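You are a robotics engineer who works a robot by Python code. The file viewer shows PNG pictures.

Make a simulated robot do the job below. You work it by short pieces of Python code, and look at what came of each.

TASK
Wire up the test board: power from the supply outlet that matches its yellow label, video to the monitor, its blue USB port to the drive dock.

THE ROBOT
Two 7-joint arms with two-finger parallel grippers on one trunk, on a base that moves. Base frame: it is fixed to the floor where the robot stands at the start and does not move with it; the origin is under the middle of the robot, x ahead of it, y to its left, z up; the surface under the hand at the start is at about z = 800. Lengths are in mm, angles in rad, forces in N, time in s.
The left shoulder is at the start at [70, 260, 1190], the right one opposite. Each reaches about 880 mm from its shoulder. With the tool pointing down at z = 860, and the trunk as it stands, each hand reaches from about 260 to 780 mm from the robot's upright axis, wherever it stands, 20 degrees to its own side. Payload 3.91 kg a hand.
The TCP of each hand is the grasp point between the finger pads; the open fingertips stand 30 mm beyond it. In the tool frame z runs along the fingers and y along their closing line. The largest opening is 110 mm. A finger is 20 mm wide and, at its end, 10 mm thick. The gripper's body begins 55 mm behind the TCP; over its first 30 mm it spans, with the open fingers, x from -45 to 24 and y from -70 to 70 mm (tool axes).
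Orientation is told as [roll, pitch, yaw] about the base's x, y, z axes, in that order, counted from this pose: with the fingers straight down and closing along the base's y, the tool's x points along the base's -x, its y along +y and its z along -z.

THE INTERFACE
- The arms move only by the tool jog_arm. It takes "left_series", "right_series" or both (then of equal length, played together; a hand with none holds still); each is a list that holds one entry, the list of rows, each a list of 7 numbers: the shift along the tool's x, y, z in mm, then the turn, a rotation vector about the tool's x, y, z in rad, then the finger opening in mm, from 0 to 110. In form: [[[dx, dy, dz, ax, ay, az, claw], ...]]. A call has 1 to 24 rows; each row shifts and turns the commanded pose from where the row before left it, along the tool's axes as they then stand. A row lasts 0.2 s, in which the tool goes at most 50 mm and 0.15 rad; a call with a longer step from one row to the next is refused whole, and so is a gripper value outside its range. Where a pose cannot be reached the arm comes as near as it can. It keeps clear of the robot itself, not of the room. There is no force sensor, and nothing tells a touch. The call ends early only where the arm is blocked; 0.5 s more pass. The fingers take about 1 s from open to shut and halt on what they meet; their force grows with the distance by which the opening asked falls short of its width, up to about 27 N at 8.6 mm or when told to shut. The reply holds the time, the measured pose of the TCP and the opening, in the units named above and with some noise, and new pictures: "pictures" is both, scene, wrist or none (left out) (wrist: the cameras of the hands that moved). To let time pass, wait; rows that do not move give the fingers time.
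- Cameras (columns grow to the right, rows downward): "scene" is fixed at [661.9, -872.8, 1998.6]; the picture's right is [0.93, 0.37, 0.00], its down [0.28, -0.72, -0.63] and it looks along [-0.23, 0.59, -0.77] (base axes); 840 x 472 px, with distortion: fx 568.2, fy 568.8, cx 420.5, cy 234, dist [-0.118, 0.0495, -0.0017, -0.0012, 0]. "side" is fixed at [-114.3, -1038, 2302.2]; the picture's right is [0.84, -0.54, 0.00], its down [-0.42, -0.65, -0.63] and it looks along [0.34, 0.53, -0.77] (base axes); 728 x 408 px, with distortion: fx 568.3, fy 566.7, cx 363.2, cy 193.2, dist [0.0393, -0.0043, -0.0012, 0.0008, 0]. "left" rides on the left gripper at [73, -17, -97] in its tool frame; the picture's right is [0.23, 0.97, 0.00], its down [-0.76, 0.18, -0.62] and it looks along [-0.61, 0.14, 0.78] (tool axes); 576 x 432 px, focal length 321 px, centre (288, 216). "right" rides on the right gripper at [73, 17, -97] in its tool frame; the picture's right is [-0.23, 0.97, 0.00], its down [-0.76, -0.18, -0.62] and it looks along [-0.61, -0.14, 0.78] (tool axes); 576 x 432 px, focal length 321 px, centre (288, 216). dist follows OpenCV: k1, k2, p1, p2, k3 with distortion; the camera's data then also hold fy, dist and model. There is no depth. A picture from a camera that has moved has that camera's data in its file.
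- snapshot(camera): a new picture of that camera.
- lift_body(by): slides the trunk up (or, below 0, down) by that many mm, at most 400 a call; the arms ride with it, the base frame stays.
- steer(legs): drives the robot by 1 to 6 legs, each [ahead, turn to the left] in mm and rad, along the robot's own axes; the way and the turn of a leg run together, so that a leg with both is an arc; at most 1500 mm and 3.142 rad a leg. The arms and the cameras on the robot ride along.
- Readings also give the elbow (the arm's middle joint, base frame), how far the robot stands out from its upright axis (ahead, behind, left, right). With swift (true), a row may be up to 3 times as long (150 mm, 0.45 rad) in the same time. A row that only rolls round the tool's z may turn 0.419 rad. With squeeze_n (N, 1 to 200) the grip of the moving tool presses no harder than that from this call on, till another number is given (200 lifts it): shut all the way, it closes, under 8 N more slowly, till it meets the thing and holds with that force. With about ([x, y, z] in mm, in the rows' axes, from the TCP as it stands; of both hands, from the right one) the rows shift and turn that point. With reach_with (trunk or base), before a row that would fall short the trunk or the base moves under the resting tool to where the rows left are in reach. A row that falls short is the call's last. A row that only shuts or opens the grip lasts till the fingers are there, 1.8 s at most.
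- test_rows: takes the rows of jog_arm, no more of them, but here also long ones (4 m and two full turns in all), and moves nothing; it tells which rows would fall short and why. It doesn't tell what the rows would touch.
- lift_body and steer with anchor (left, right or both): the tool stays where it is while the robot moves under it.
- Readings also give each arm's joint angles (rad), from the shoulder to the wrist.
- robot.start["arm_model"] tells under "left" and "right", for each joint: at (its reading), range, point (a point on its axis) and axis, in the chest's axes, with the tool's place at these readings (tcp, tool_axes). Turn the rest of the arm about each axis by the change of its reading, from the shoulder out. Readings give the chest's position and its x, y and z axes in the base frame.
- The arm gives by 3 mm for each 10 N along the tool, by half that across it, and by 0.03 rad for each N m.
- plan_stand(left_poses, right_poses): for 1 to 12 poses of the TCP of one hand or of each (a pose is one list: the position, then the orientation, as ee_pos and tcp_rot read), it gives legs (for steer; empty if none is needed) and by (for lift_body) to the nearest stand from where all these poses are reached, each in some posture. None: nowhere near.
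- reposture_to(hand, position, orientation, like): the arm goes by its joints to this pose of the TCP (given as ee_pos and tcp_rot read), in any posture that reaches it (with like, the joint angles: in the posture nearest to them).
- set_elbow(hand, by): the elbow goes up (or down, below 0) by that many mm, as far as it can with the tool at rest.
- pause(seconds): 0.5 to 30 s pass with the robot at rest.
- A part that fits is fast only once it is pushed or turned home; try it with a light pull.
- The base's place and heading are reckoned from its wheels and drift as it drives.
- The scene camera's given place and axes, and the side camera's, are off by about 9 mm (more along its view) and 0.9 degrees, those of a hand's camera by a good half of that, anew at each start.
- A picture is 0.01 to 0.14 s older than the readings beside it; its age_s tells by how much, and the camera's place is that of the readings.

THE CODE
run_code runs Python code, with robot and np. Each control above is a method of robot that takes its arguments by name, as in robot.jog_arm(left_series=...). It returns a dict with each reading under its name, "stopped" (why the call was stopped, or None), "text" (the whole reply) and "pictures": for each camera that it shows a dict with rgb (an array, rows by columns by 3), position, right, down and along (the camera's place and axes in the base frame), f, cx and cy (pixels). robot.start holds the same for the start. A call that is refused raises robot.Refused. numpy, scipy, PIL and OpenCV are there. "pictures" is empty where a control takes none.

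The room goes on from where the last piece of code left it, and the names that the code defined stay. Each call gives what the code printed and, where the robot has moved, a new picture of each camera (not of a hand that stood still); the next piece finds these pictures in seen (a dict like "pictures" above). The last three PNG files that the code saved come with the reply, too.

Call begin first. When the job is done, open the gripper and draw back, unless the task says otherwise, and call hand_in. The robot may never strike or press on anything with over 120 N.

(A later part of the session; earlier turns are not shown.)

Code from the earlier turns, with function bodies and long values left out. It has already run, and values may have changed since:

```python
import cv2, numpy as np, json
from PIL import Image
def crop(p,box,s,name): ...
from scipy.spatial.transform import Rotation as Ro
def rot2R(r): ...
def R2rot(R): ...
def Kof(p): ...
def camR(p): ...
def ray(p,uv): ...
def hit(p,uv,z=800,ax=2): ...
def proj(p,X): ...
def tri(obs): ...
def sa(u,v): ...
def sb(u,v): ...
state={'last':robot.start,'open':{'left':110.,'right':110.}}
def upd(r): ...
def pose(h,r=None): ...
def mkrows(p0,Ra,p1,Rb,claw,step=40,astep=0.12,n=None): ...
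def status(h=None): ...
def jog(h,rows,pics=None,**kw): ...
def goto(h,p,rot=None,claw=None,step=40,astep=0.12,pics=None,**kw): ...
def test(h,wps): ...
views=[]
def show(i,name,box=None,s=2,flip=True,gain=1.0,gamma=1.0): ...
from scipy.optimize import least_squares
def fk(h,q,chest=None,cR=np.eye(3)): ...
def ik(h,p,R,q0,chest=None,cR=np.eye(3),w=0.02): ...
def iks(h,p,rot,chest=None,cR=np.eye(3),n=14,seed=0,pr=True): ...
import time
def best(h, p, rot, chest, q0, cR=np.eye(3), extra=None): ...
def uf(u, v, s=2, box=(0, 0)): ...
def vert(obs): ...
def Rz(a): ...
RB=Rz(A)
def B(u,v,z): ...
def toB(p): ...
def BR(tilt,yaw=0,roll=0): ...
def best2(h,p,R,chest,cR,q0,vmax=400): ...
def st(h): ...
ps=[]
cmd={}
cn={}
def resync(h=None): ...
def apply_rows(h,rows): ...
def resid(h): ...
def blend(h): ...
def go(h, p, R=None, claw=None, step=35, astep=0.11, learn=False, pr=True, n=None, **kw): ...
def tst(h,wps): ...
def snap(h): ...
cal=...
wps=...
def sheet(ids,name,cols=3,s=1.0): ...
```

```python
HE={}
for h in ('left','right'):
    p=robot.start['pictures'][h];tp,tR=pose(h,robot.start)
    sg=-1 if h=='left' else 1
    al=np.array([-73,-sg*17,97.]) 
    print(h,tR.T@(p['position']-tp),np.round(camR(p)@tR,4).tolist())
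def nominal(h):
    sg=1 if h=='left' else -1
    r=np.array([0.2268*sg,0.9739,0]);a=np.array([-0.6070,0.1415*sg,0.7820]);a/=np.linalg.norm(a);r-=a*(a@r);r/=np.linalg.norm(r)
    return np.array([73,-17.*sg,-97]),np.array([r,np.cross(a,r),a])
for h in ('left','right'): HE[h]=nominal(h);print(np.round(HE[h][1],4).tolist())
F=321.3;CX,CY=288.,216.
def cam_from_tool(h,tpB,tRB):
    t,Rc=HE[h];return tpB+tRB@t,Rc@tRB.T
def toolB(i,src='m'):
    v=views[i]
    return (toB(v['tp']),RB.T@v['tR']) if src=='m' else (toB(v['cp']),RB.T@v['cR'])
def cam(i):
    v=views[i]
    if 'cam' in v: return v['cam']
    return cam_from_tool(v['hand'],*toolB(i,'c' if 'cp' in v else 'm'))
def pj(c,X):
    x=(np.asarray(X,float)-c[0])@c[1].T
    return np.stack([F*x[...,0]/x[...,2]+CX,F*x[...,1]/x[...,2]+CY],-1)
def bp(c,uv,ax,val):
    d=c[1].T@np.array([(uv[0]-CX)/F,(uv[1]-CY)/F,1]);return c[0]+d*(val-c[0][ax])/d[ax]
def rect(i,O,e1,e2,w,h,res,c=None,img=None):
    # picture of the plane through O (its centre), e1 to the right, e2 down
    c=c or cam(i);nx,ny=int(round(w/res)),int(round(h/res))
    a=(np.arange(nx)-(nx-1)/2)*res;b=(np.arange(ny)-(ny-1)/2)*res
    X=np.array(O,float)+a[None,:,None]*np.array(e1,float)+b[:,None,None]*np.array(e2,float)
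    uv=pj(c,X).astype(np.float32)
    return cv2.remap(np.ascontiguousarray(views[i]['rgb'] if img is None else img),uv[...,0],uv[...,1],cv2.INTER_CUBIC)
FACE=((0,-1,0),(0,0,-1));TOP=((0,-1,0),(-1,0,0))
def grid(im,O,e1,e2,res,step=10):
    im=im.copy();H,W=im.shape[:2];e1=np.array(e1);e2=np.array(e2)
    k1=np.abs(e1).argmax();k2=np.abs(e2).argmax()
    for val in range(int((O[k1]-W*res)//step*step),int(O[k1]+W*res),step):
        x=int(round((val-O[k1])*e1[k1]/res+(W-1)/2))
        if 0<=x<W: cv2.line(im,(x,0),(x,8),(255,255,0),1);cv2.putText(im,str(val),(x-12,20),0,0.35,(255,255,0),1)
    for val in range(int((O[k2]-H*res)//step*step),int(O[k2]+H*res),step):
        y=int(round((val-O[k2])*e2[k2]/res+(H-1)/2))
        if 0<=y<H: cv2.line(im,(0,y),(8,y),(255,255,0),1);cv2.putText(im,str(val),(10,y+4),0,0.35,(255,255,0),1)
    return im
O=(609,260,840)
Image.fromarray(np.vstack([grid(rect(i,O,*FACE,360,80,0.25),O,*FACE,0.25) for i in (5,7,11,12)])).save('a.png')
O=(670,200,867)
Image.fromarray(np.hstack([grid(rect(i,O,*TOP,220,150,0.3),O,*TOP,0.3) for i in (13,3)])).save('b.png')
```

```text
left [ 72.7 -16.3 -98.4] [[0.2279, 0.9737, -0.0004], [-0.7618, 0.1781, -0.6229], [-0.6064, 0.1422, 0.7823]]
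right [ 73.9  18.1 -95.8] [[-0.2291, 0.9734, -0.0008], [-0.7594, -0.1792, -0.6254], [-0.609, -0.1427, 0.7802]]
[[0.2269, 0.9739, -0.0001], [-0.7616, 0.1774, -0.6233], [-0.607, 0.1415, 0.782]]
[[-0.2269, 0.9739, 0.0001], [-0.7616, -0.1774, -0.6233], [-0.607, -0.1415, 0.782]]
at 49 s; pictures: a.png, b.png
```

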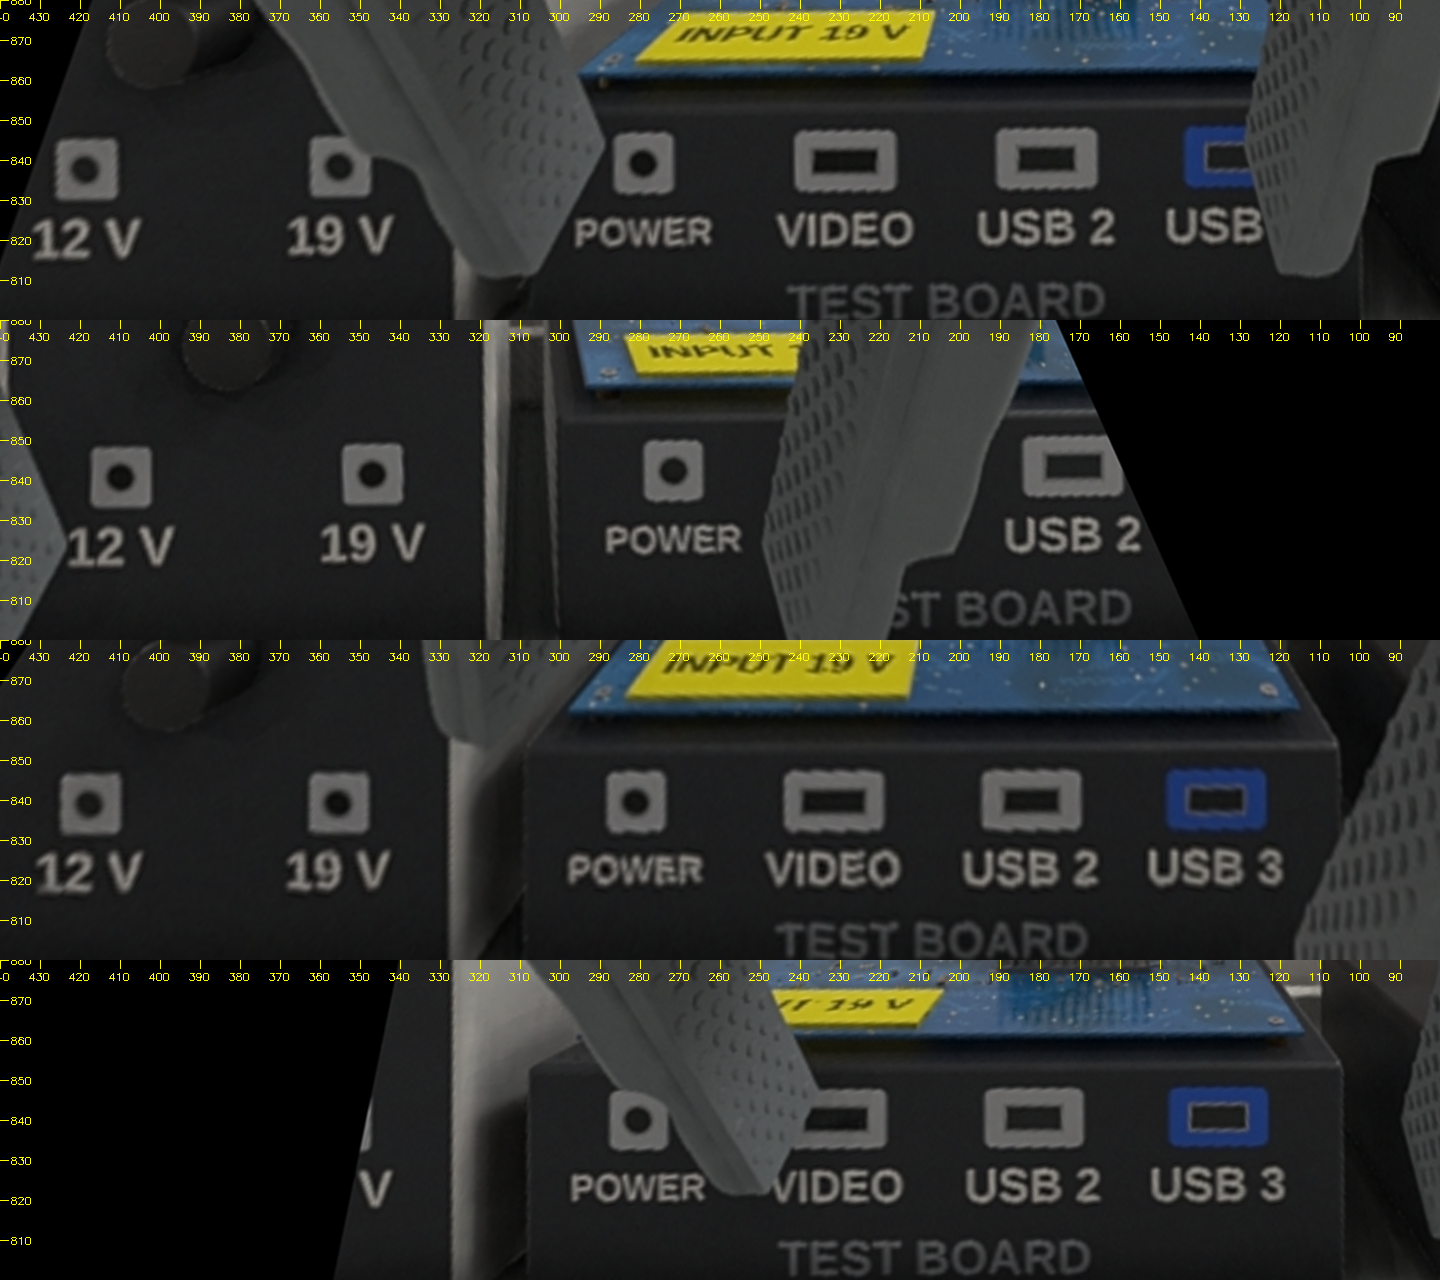

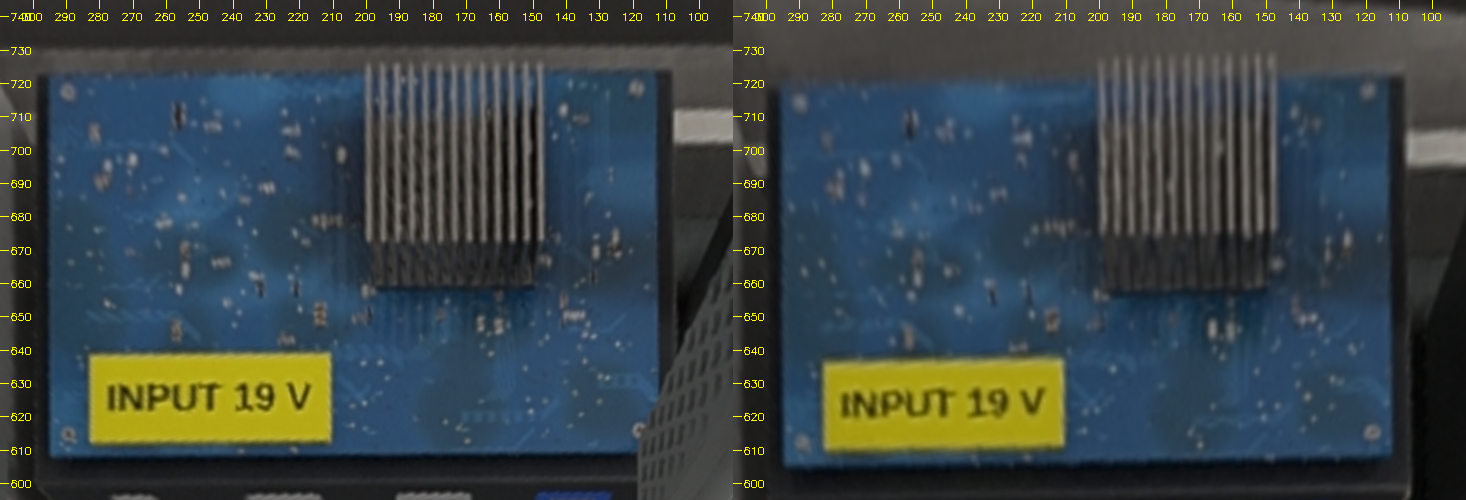

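```python
LM={}
def gray(i):
    v=views[i]
    if 'g' not in v: v['g']=(v['rgb'].astype(np.float32)@np.array([.3,.3,.4],np.float32))
    return v['g']
RES=0.25
def addlm(name,ref,X,kind,w,h,plane=None):
    uv=pj(cam(ref),X)
    ax=0 if kind is FACE else 2
    if plane is not None: X=bp(cam(ref),uv,ax,plane)
    LM[name]=dict(X=np.array(X,float),kind=kind,w=w,h=h,ref=ref,uv=uv);retemplate(name)
def retemplate(name):
    l=LM[name];ax=0 if l['kind'] is FACE else 2
    Xr=bp(cam(l['ref']),l['uv'],ax,l['X'][ax])
    l['T']=cv2.GaussianBlur(rect(l['ref'],Xr,*l['kind'],l['w'],l['h'],RES,img=gray(l['ref'])),(0,0),1.0)
def match(name,i,srch=6,c=None):
    l=LM[name];c=c or cam(i);X=l['X'];e1,e2=map(np.array,l['kind'])
    cs=np.array([X+a*e1*l['w']/2+b*e2*l['h']/2 for a in(-1,1) for b in(-1,1)])
    if (((cs-c[0])@c[1][2])<20).any(): return None
    uv=pj(c,cs)
    if (uv<1).any() or (uv[:,0]>574).any() or (uv[:,1]>430).any(): return None
    im=cv2.GaussianBlur(rect(i,X,e1,e2,l['w']+2*srch,l['h']+2*srch,RES,c,img=gray(i)),(0,0),1.0)
    m=cv2.matchTemplate(im,l['T'],cv2.TM_CCOEFF_NORMED);y,x=np.unravel_index(m.argmax(),m.shape)
    if not(0<x<m.shape[1]-1 and 0<y<m.shape[0]-1): return None
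    dx=.5*(m[y,x-1]-m[y,x+1])/(m[y,x-1]-2*m[y,x]+m[y,x+1]);dy=.5*(m[y-1,x]-m[y+1,x])/(m[y-1,x]-2*m[y,x]+m[y+1,x])
    Y=X+e1*(x+dx-(m.shape[1]-1)/2)*RES+e2*(y+dy-(m.shape[0]-1)/2)*RES
    return pj(c,Y),float(m[y,x])
for n,(v,z,w,h) in dict(p12=(417.5,839,20,20),p19=(355.5,839,20,20),pw=(281,839.5,20,20),pv=(231.5,839.5,29,19),pu2=(182,840,29,19),pu3=(136,840,29,19),
   t12=(417,821.5,28,14),t19=(355,822,28,14),tPO=(281,822,34,12),tVI=(231.5,822,34,13),tU2=(182,822,34,13),tU3=(136,822,34,13),tTE=(232,805,30,12),tBO=(190,805,40,12)).items():
    addlm(n,11,(609,v,z),FACE,w,h,598)
for n,(v,u,w,h) in dict(lL=(270,625,36,34),lR=(225,625,38,34),c1=(275,695,24,30),c2=(250,708,24,20),c3=(223,656,28,26),c4=(252,667,24,24),c5=(218,700,26,26),c6=(132,668,20,30)).items():
    addlm(n,13,(u,v,867),TOP,w,h,869)
def collect(ids,srch,th=0.8,names=None):
    obs=[]
    for i in ids:
        for n in (names or LM):
            r=match(n,i,srch)
            if r and r[1]>th: obs.append((i,n,r[0],r[1]))
    return obs
obs=collect(cal,7)
for i in cal: print(i,[(n,round(s,2)) for j,n,uv,s in obs if j==i])
```

```text
3 [('p12', 0.98), ('pw', 0.97), ('pv', 0.97), ('pu2', 0.97), ('pu3', 0.97), ('t12', 0.87), ('tPO', 0.81), ('tVI', 0.83), ('tU2', 0.84), ('tU3', 0.86), ('tBO', 0.83), ('lL', 0.97), ('lR', 0.95), ('c2', 0.83), ('c3', 0.92), ('c4', 0.88), ('c5', 0.91), ('c6', 0.85)]
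4 [('pw', 0.99), ('pv', 0.99), ('pu2', 0.99), ('t12', 0.85), ('tPO', 0.94), ('tVI', 0.97), ('tU2', 0.98), ('tTE', 0.96), ('tBO', 0.96), ('lL', 0.95), ('lR', 0.93)]
5 [('p19', 0.93), ('pw', 0.98), ('pv', 0.99), ('pu2', 0.99), ('t19', 0.98), ('tPO', 0.96), ('tVI', 0.97), ('tU2', 0.97), ('tU3', 0.82), ('tTE', 0.97), ('tBO', 0.96)]
6 [('p19', 0.85), ('pw', 0.99), ('pv', 0.99), ('t12', 0.92), ('t19', 0.88), ('tPO', 0.95), ('tVI', 0.97), ('tU3', 0.97), ('tTE', 0.96)]
7 [('p12', 0.99), ('p19', 0.99), ('pw', 0.99), ('t12', 0.97), ('t19', 0.98), ('tPO', 0.95), ('tU2', 0.96), ('tBO', 0.96)]
8 [('p12', 0.99), ('pw', 0.99), ('pv', 0.99), ('pu2', 0.99), ('pu3', 0.88), ('t12', 0.97), ('t19', 0.98), ('tPO', 0.96), ('tVI', 0.97), ('tU2', 0.97), ('tU3', 0.8), ('tTE', 0.96), ('tBO', 0.96), ('lL', 0.9), ('lR', 0.88)]
9 [('p12', 0.99), ('p19', 0.99), ('pw', 0.99), ('pv', 0.99), ('pu3', 0.99), ('t12', 0.97), ('t19', 0.98), ('tPO', 0.96), ('tVI', 0.98), ('tU3', 0.98), ('tBO', 0.97), ('lL', 0.92), ('lR', 0.92)]
10 [('pw', 0.99), ('pv', 0.99), ('pu2', 0.99), ('pu3', 0.99), ('tPO', 0.96), ('tVI', 0.98), ('tU2', 0.98), ('tU3', 0.98), ('tTE', 0.97), ('tBO', 0.97)]
11 [('p12', 1.0), ('p19', 1.0), ('pw', 1.0), ('pv', 1.0), ('pu2', 1.0), ('pu3', 1.0), ('t12', 1.0), ('t19', 1.0), ('tPO', 1.0), ('tVI', 1.0), ('tU2', 1.0), ('tU3', 1.0), ('tTE', 1.0), ('tBO', 1.0)]
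12 [('pw', 0.89), ('pu2', 0.98), ('pu3', 0.98), ('tPO', 0.93), ('tVI', 0.91), ('tU2', 0.97), ('tU3', 0.96), ('tTE', 0.96), ('tBO', 0.96)]
13 [('lL', 1.0), ('lR', 1.0), ('c1', 1.0), ('c2', 1.0), ('c3', 1.0), ('c4', 1.0), ('c5', 1.0), ('c6', 1.0)]
14 [('p12', 0.99), ('p19', 0.98), ('pw', 0.97), ('pv', 0.97), ('t12', 0.96), ('t19', 0.95), ('tPO', 0.87), ('tVI', 0.85), ('tTE', 0.85), ('tBO', 0.85), ('lL', 0.98), ('lR', 0.97), ('c1', 0.82), ('c2', 0.83), ('c3', 0.92), ('c4', 0.91), ('c5', 0.92)]
at 49 s; pictures: none, as the robot has not moved
```

```python
def rv(x): return Ro.from_rotvec(x).as_matrix()
def BA(ids,obs,fitHE=('left',),fixLM=(),sp=1.3,sr=0.003,pr=True,src='m'):
    names=sorted({o[1] for o in obs}-set(fixLM));ni={n:k for k,n in enumerate(names)};vi={i:k for k,i in enumerate(ids)}
    nh=6*len(fitHE);nv=6*len(ids)
    NOM={h:nominal(h) for h in fitHE}
    tools=[toolB(i,src) for i in ids]
    oi=np.array([vi[o[0]] for o in obs]);ouv=np.array([o[2] for o in obs]);ow=np.array([1/(0.12+2*(1-o[3])) for o in obs])
    def unpack(x):
        he=dict(HE)
        for k,h in enumerate(fitHE): he[h]=(NOM[h][0]+x[6*k:6*k+3],rv(x[6*k+3:6*k+6]/100)@NOM[h][1])
        cs=[];ts=[]
        for k,i in enumerate(ids):
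            d=x[nh+6*k:nh+6*k+6];tp=tools[k][0]+d[:3];tR=rv(d[3:]/100)@tools[k][1];t,Rc=he[views[i]['hand']]
            cs.append((tp+tR@t,Rc@tR.T));ts.append((tp,tR))
        return he,cs,ts,x[nh+nv:].reshape(-1,3)
    def f(x):
        he,cs,ts,Xs=unpack(x)
        X=np.array([Xs[ni[o[1]]] if o[1] in ni else LM[o[1]]['X'] for o in obs])
        Cp=np.array([c[0] for c in cs])[oi];CR=np.array([c[1] for c in cs])[oi]
        y=np.einsum('nij,nj->ni',CR,X-Cp);e=(np.c_[F*y[:,0]/y[:,2]+CX,F*y[:,1]/y[:,2]+CY]-ouv)*ow[:,None]
        en=np.linalg.norm(e,axis=1,keepdims=True)+1e-9;e=e*np.sqrt(np.log1p((en/2)**2))*2/en
        d=x[nh:nh+nv].reshape(-1,6)/np.array([sp]*3+[sr*100]*3)
        hh=x[:nh].reshape(-1,6)/np.array([4]*3+[.8]*3)
        return np.r_[e.ravel(),d.ravel(),hh.ravel()]
    x0=np.r_[np.zeros(nh+nv),np.array([LM[n]['X'] for n in names]).ravel()]
    s=least_squares(f,x0,loss='linear',max_nfev=60)
    he,cs,ts,Xs=unpack(s.x)
    for h in fitHE: HE[h]=he[h]
    for k,i in enumerate(ids): views[i]['cam']=cs[k];views[i]['tool']=ts[k]
    for n in names: LM[n]['X']=Xs[ni[n]]
    err=np.array([np.linalg.norm(pj(cam(o[0]),LM[o[1]]['X'])-o[2]) for o in obs])
    if pr:
        cov=np.linalg.pinv(s.jac.T@s.jac)
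        with np.printoptions(precision=2): print('HE',s.x[:nh],'sd',np.sqrt(np.diag(cov))[:nh],'px med %.2f max %.2f n %d'%(np.median(err),err.max(),len(obs)))
    return err
t=time.time()
obs=[o for o in obs if o[3]>0.86 or LM[o[1]]['kind'] is TOP]
for it in range(3):
    BA(cal,obs)
    for n in LM: retemplate(n)
    obs=[o for o in collect(cal,3 if it else 5) if o[3]>(0.93 if LM[o[1]]['kind'] is FACE else 0.85)]
BA(cal,obs)
for n in LM: print(n,LM[n]['X'],sum(o[1]==n for o in obs))
for i in cal:
    tp,tR=views[i]['tool'];out=[]
    for src in 'mc':
        p,R=toolB(i,src);out+=[tp-p,1000*Ro.from_matrix(tR@R.T).as_rotvec()]
    print(i,*out)
print(time.time()-t)
```

```text
HE [-3.17 -1.78  2.31  0.67 -0.57  0.05] sd [1.76 1.64 2.11 0.36 0.37 0.43] px med 0.02 max 0.11 n 132
HE [-3.2  -1.84  2.35  0.66 -0.55 -0.  ] sd [1.73 1.6  2.07 0.34 0.34 0.39] px med 0.02 max 0.23 n 148
HE [-3.19 -1.84  2.35  0.66 -0.56 -0.  ] sd [1.73 1.6  2.07 0.34 0.34 0.39] px med 0.02 max 0.23 n 148
HE [-3.19 -1.84  2.35  0.66 -0.56 -0.  ] sd [1.73 1.6  2.07 0.34 0.34 0.39] px med 0.02 max 0.23 n 148
p12 [606.2 408.2 844.1] 7
p19 [606.9 347.9 844.1] 4
pw [607.6 275.4 844.5] 11
pv [608.  227.1 844.4] 10
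pu2 [608.5 178.8 844.8] 9
pu3 [608.9 133.8 844.8] 7
t12 [606.3 407.6 827.2] 6
t19 [606.9 347.4 827.6] 6
tPO [607.6 275.3 827.5] 9
tVI [608.1 227.1 827.3] 8
tU2 [608.6 178.7 827.3] 6
tU3 [609.1 133.8 827.2] 5
tTE [608.1 227.5 810.9] 8
tBO [608.5 186.5 810.9] 8
lL [629.3 269.6 864.8] 11
lR [629.5 224.5 864.8] 11
c1 [705.3 277.4 859.7] 1
c2 [716.1 250.9 862.4] 1
c3 [661.9 222.9 863.5] 7
c4 [673.1 252.3 863.4] 5
c5 [706.6 218.  863.8] 6
c6 [673.8 131.1 864.3] 2
3 [ 0.1 -0.8  0.3] [ 2.4 -0.3 -5.4] [-0.  -0.1 -0.3] [ 0.3 -0.6 -4.1]
4 [ 1.4  0.2 -0.8] [-0.6 -0.5  1.5] [ 0.5 -0.6  0. ] [ 1.3  0.8 -0.5]
5 [-0.  -0.1  0.2] [ 0.2 -0.   1.1] [ 2.2  0.7 -0.1] [2.2 3.  0.5]
6 [-0.1  1.6  0.5] [ 0.3 -0.3  0.7] [ 1.7 -0.3 -1.3] [ 3.  -1.3  0.8]
7 [ 0.9 -0.  -0.1] [ 0.3 -0.5  0.7] [ 0.9  2.6 -1.7] [ 3.3 -2.2  0.5]
8 [ 0.7 -0.4  0.3] [-1.6 -0.2  0.8] [-1.1  0.6  1. ] [-5.6  0.9  0.5]
9 [-0.4  0.3 -0.2] [0.3 0.7 1.7] [-0.7  1.9  0.7] [-1.3  0.2 -0.6]
10 [-0.5 -0.2 -0.5] [-0.7  0.8  0.3] [ 0.  -0.1  1.4] [2.1 0.3 3.1]
11 [-0.5  0.5  0.4] [ 0.6  0.2 -1.3] [-0.6 -2.3  1.4] [-3.5 -1.4  3.9]
12 [-1.   0.4  0.1] [-0.7  0.4  0.4] [-0.8 -1.2  1.6] [-1.  -0.6  1. ]
13 [ 0.6 -1.6 -0.8] [-2.  -0.  -0.1] [-0.6  0.3 -0.3] [-7.2 -3.6 -0.2]
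14 [-1.2  0.2  0.7] [ 0.  -0.2  0.2] [-0.3  0.   1.3] [-0.2 -2.2 -1.4]
8.942846775054932
at 49 s; pictures: none, as the robot has not moved
```

```python
resync('left')
wps=[((400,200,980),BR(0.1,-1.2)),((330,110,930),BR(0.15,-1.57))]
if tst('left',wps):
    for p,R in wps: go('left',p,R,learn=True)
    upd(robot.pause(seconds=0.5));y0=snap('left');show(y0,'a.png')
```

```text
test: every row is in reach
left cmd [400. 200. 980.] res [-1.2 -0.1  0.8] mrad [5.6 2.2 1. ] open 110.1 elb [ 236.5  354.8 1364.6] q [1.62, 0.4, -2.14, 1.6, -0.93, 0.06, 1.28] cz 1366.4
left cmd [330. 110. 930.] res [-1.3 -0.8  1.9] mrad [-6.  -1.   2.2] open 110.1 elb [ 249.3  330.1 1325.3] q [1.5, 0.33, -2.15, 1.8, -0.86, -0.13, 1.12] cz 1366.6
at 53 s; pictures: scene, left, side, a.png
```

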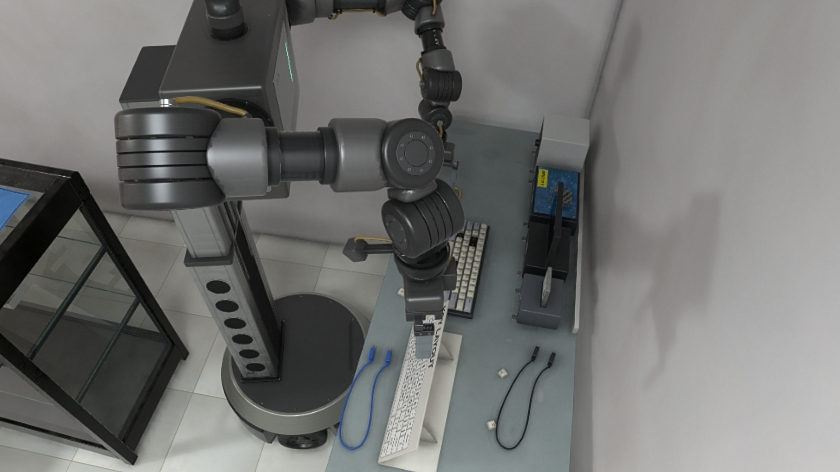

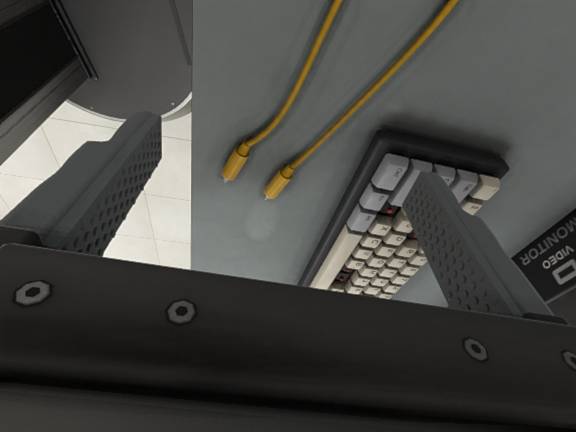

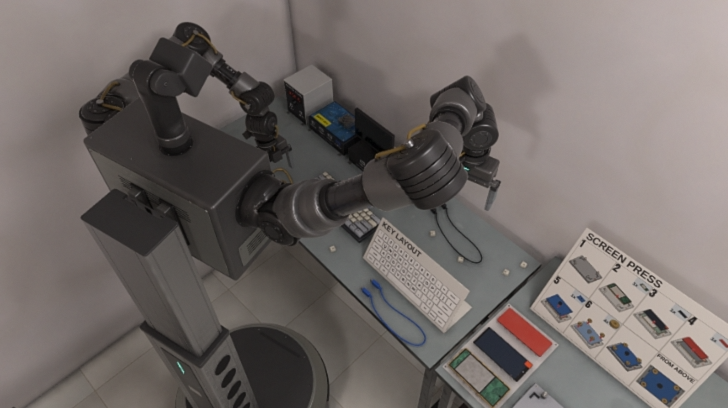

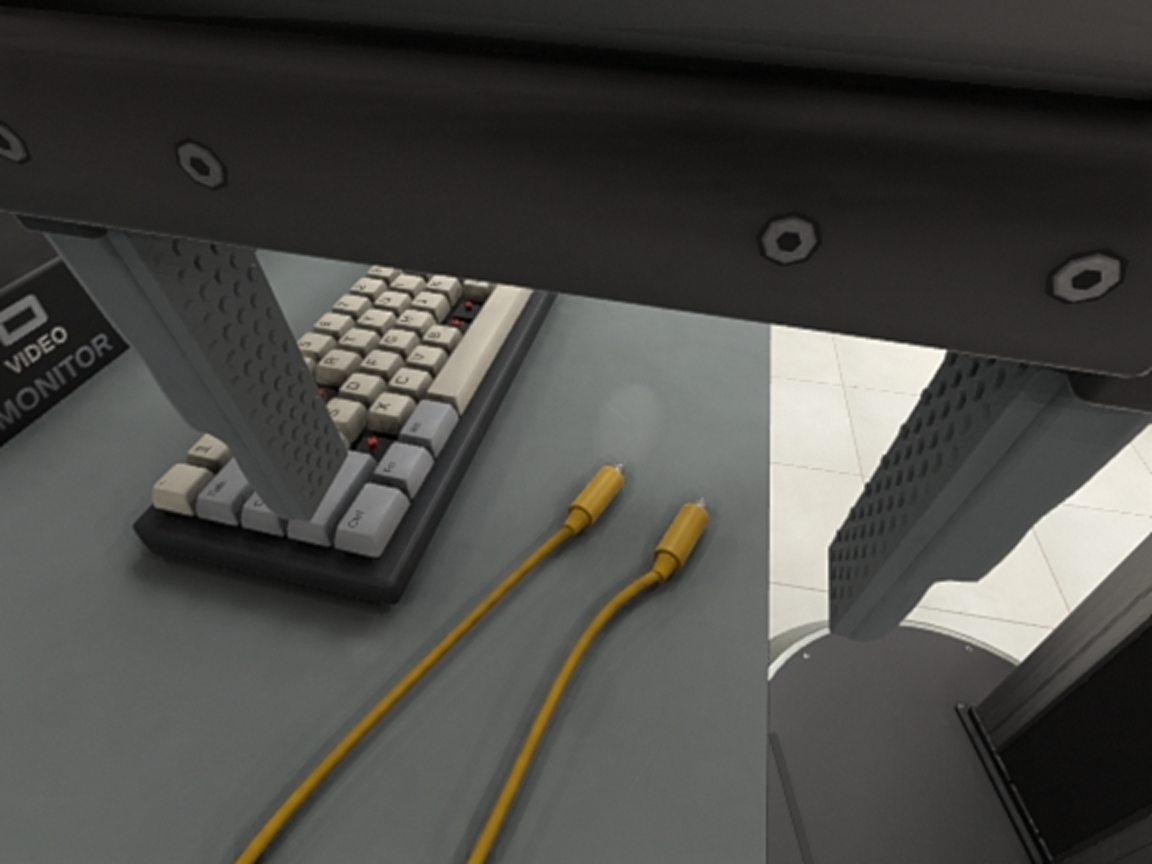

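```python
def useM(i):
    views[i]['cam']=cam_from_tool(views[i]['hand'],*toolB(i,'m'))
_snap=snap
def snap(h,wait=0.5):
    if wait: upd(robot.pause(seconds=wait))
    i=_snap(h)
    if h in('left','right'): useM(i)
    return i
useM(y0)
ys=[y0]
for p,R in [((315,30,890),BR(0.0,-1.9)),((320,10,880),BR(0.0,-1.0)),((330,0,885),BR(0.1,-0.35))]:
    if tst('left',[(p,R)]):
        go('left',p,R,learn=True);ys.append(snap('left'))
O=(310,15,806)
Image.fromarray(np.vstack([np.hstack([grid(rect(i,O,*TOP,110,100,0.16),O,*TOP,0.16) for i in ys[k:k+2]]) for k in (0,2)])).save('a.png')
sheet(ys,'b.png',2)
```

```text
test: every row is in reach
left cmd [315.  30. 890.] res [-3.6 -1.8  0.5] mrad [ 2.8 -1.  -1. ] open 110.1 elb [ 292.1  218.3 1296.3] q [1.42, 0.0, -2.21, 1.7, -0.94, -0.22, 1.04] cz 1371.3
test: every row is in reach
left cmd [320.  10. 880.] res [ 0.5 -0.6 -0.8] mrad [-1.1  1.7 -1. ] open 110.1 elb [ 284.4  213.1 1257.9] q [1.32, 0.0, -2.07, 1.6, -1.07, -0.26, 1.87] cz 1369.0
test: every row is in reach
left cmd [330.  -0. 885.] res [-0.1  0.4 -1.7] mrad [ 2.6  1.2 -0.8] open 110.1 elb [ 272.4  224.5 1235.9] q [1.25, 0.05, -1.95, 1.62, -1.13, -0.42, 2.47] cz 1368.8
at 60 s; pictures: scene, left, side, a.png, b.png
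```

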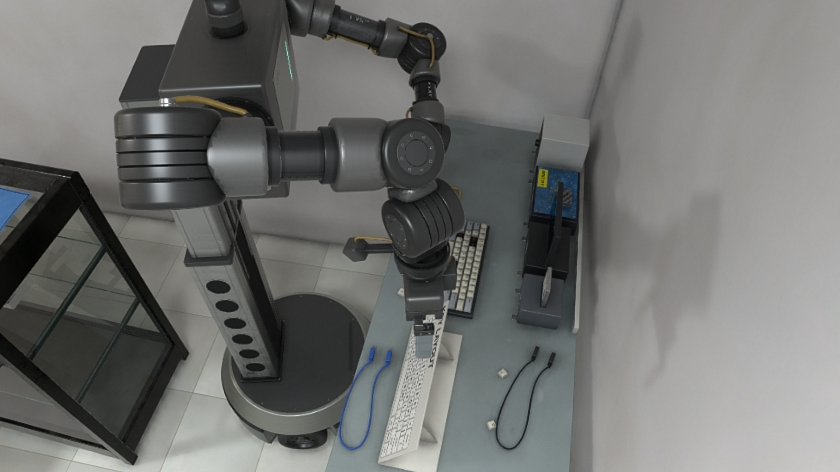

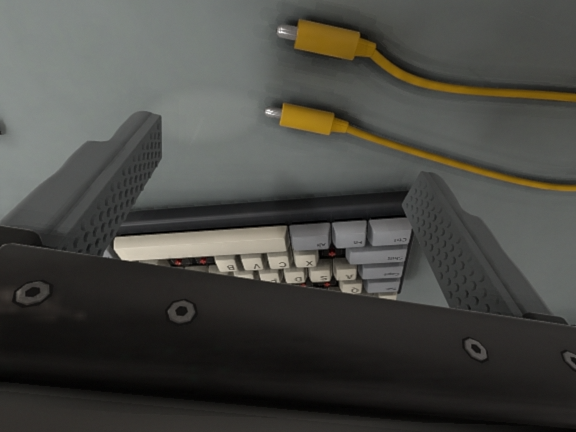

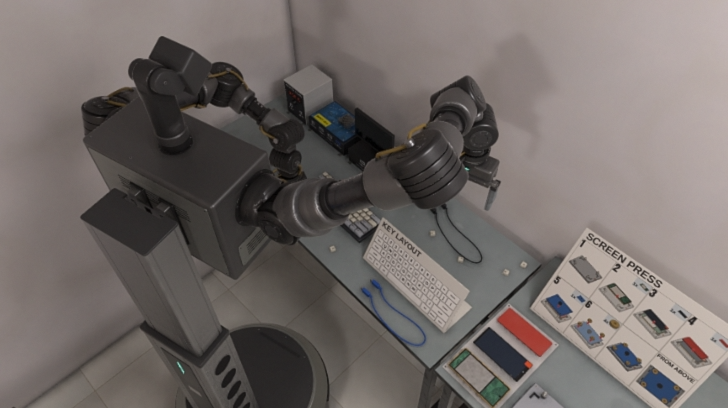

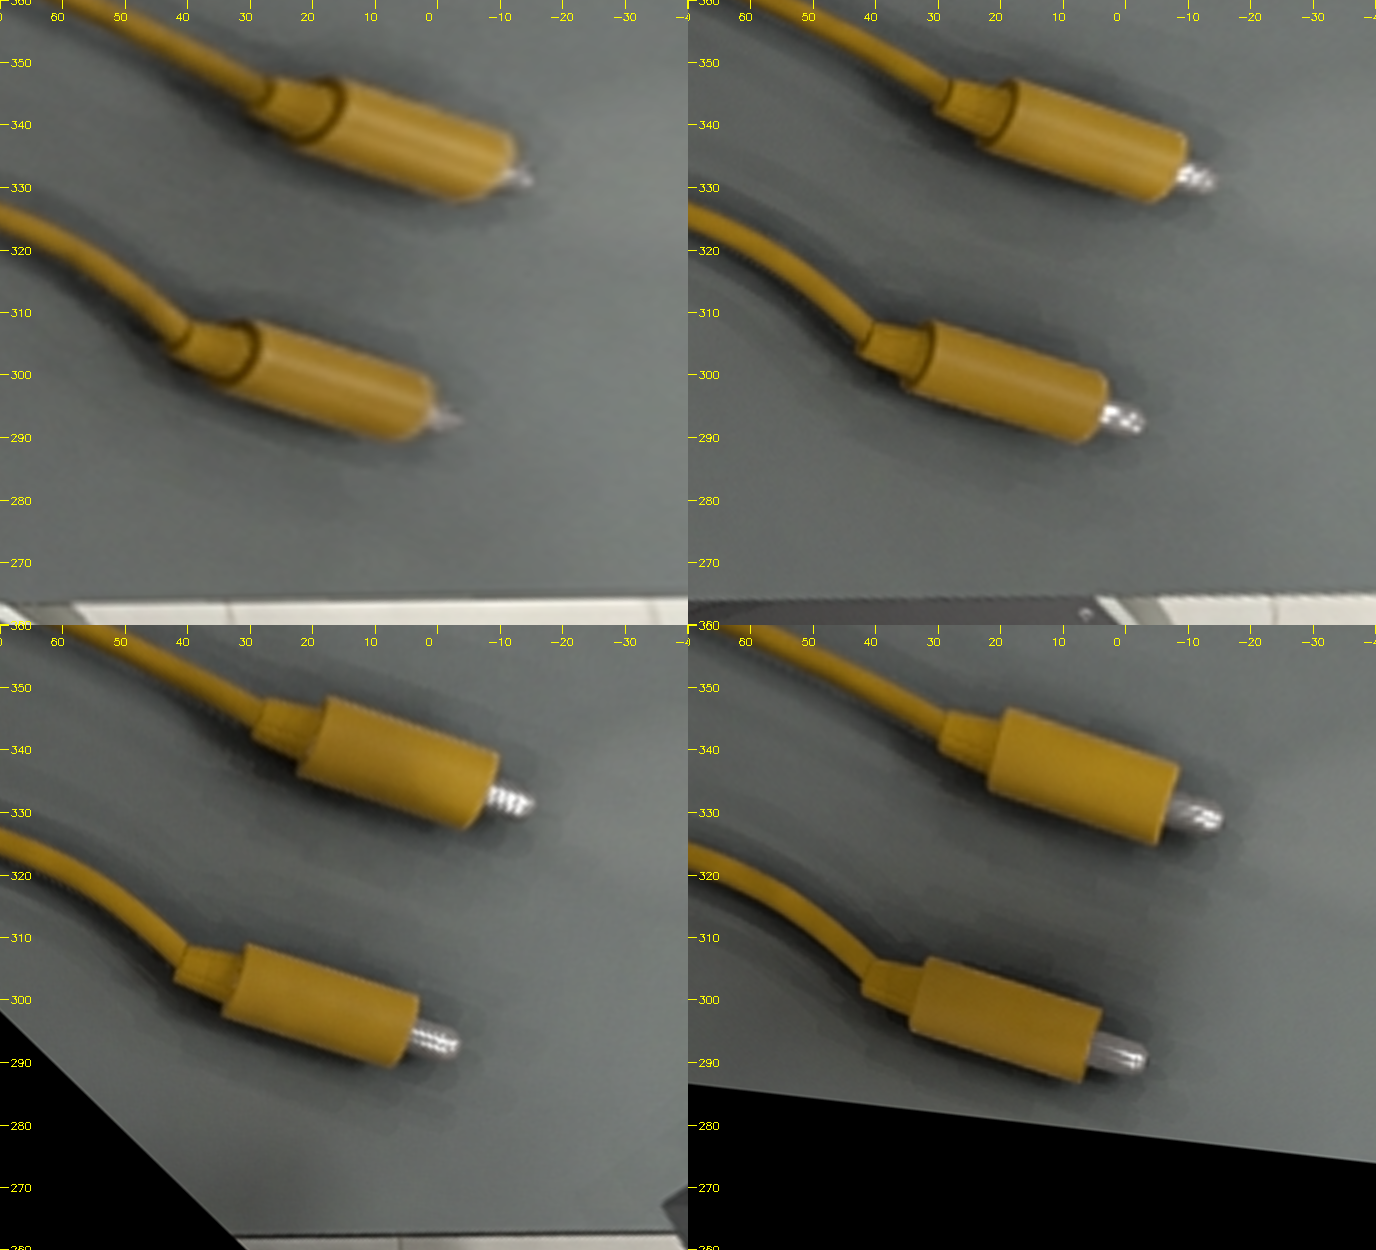

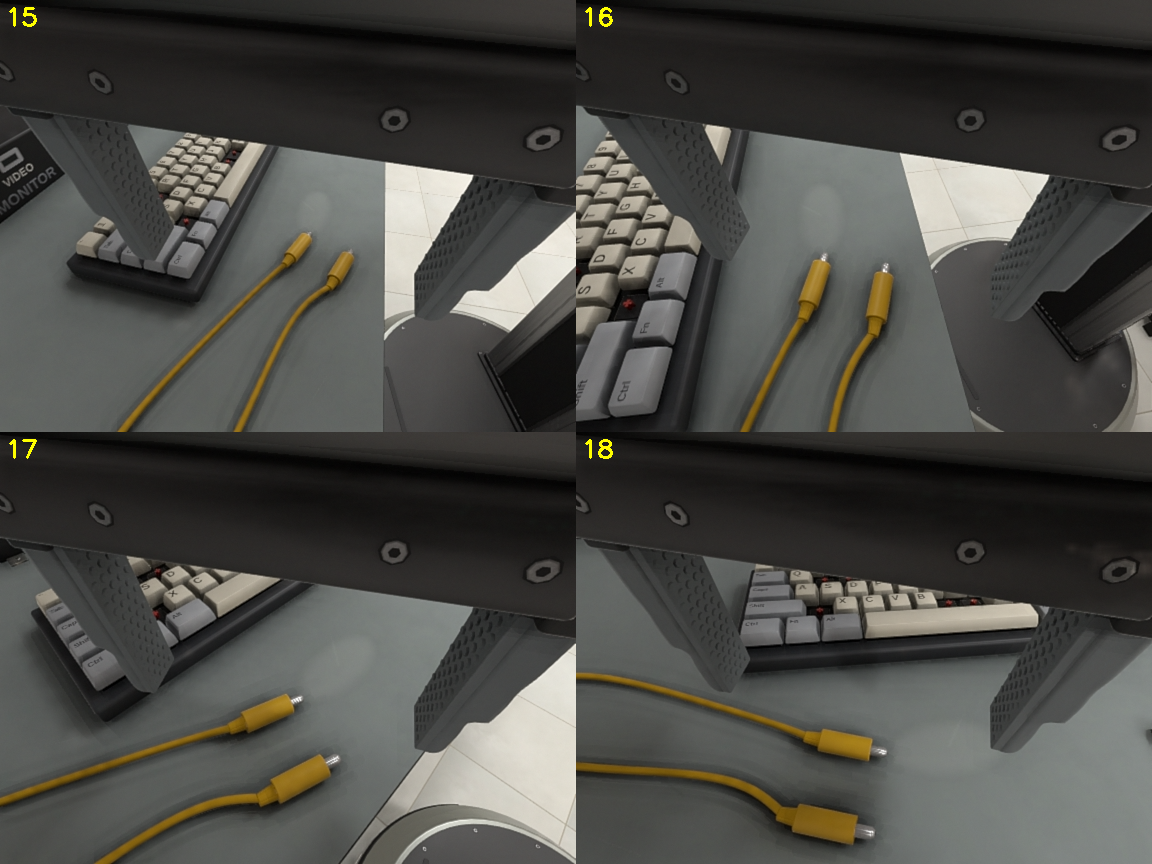

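```python
def grip(h,o,n=1,**kw):
    state['open'][h]=float(o);r=jog(h,[[0,0,0,0,0,0,float(o)]]*n,**kw);print(h,'opening',r[h+'_opening']);return r
go('left',(335,60,900),BR(0.45,-1.89),learn=True)
fv={}
for o in (110,80,50,26,11):
    grip('left',o);fv[o]=snap('left');views[fv[o]]['o']=state['last']['left_opening']
grip('left',30)
def fingerpics(h,fv,name):
    rows=[]
    for sg in (1,-1):
        ims=[]
        for o,i in fv.items():
            O=(0,sg*views[i]['o']/2,5);ims.append(grid(rect(i,O,(-1,0,0),(0,0,1),44,70,0.14,c=HE[h]),O,(-1,0,0),(0,0,1),0.14))
        rows.append(np.hstack(ims))
    Image.fromarray(np.clip(np.vstack(rows)*1.5,0,255).astype(np.uint8)).save(name)
fingerpics('left',fv,'a.png');sheet(list(fv.values()),'b.png')
```

```text
left cmd [335.  60. 900.] res [ 2.8  1.4 -1. ] mrad [ 1.9 -0.6  2. ] open 110.1 elb [ 253.2  313.  1286.8] q [1.4, 0.28, -2.16, 1.56, -0.65, 0.19, 0.67] cz 1368.5
left opening 110.1
left opening 80.0
left opening 50.3
left opening 25.9
left opening 11.1
left opening 30.2
at 70 s; pictures: scene, left, side, a.png, b.png
```

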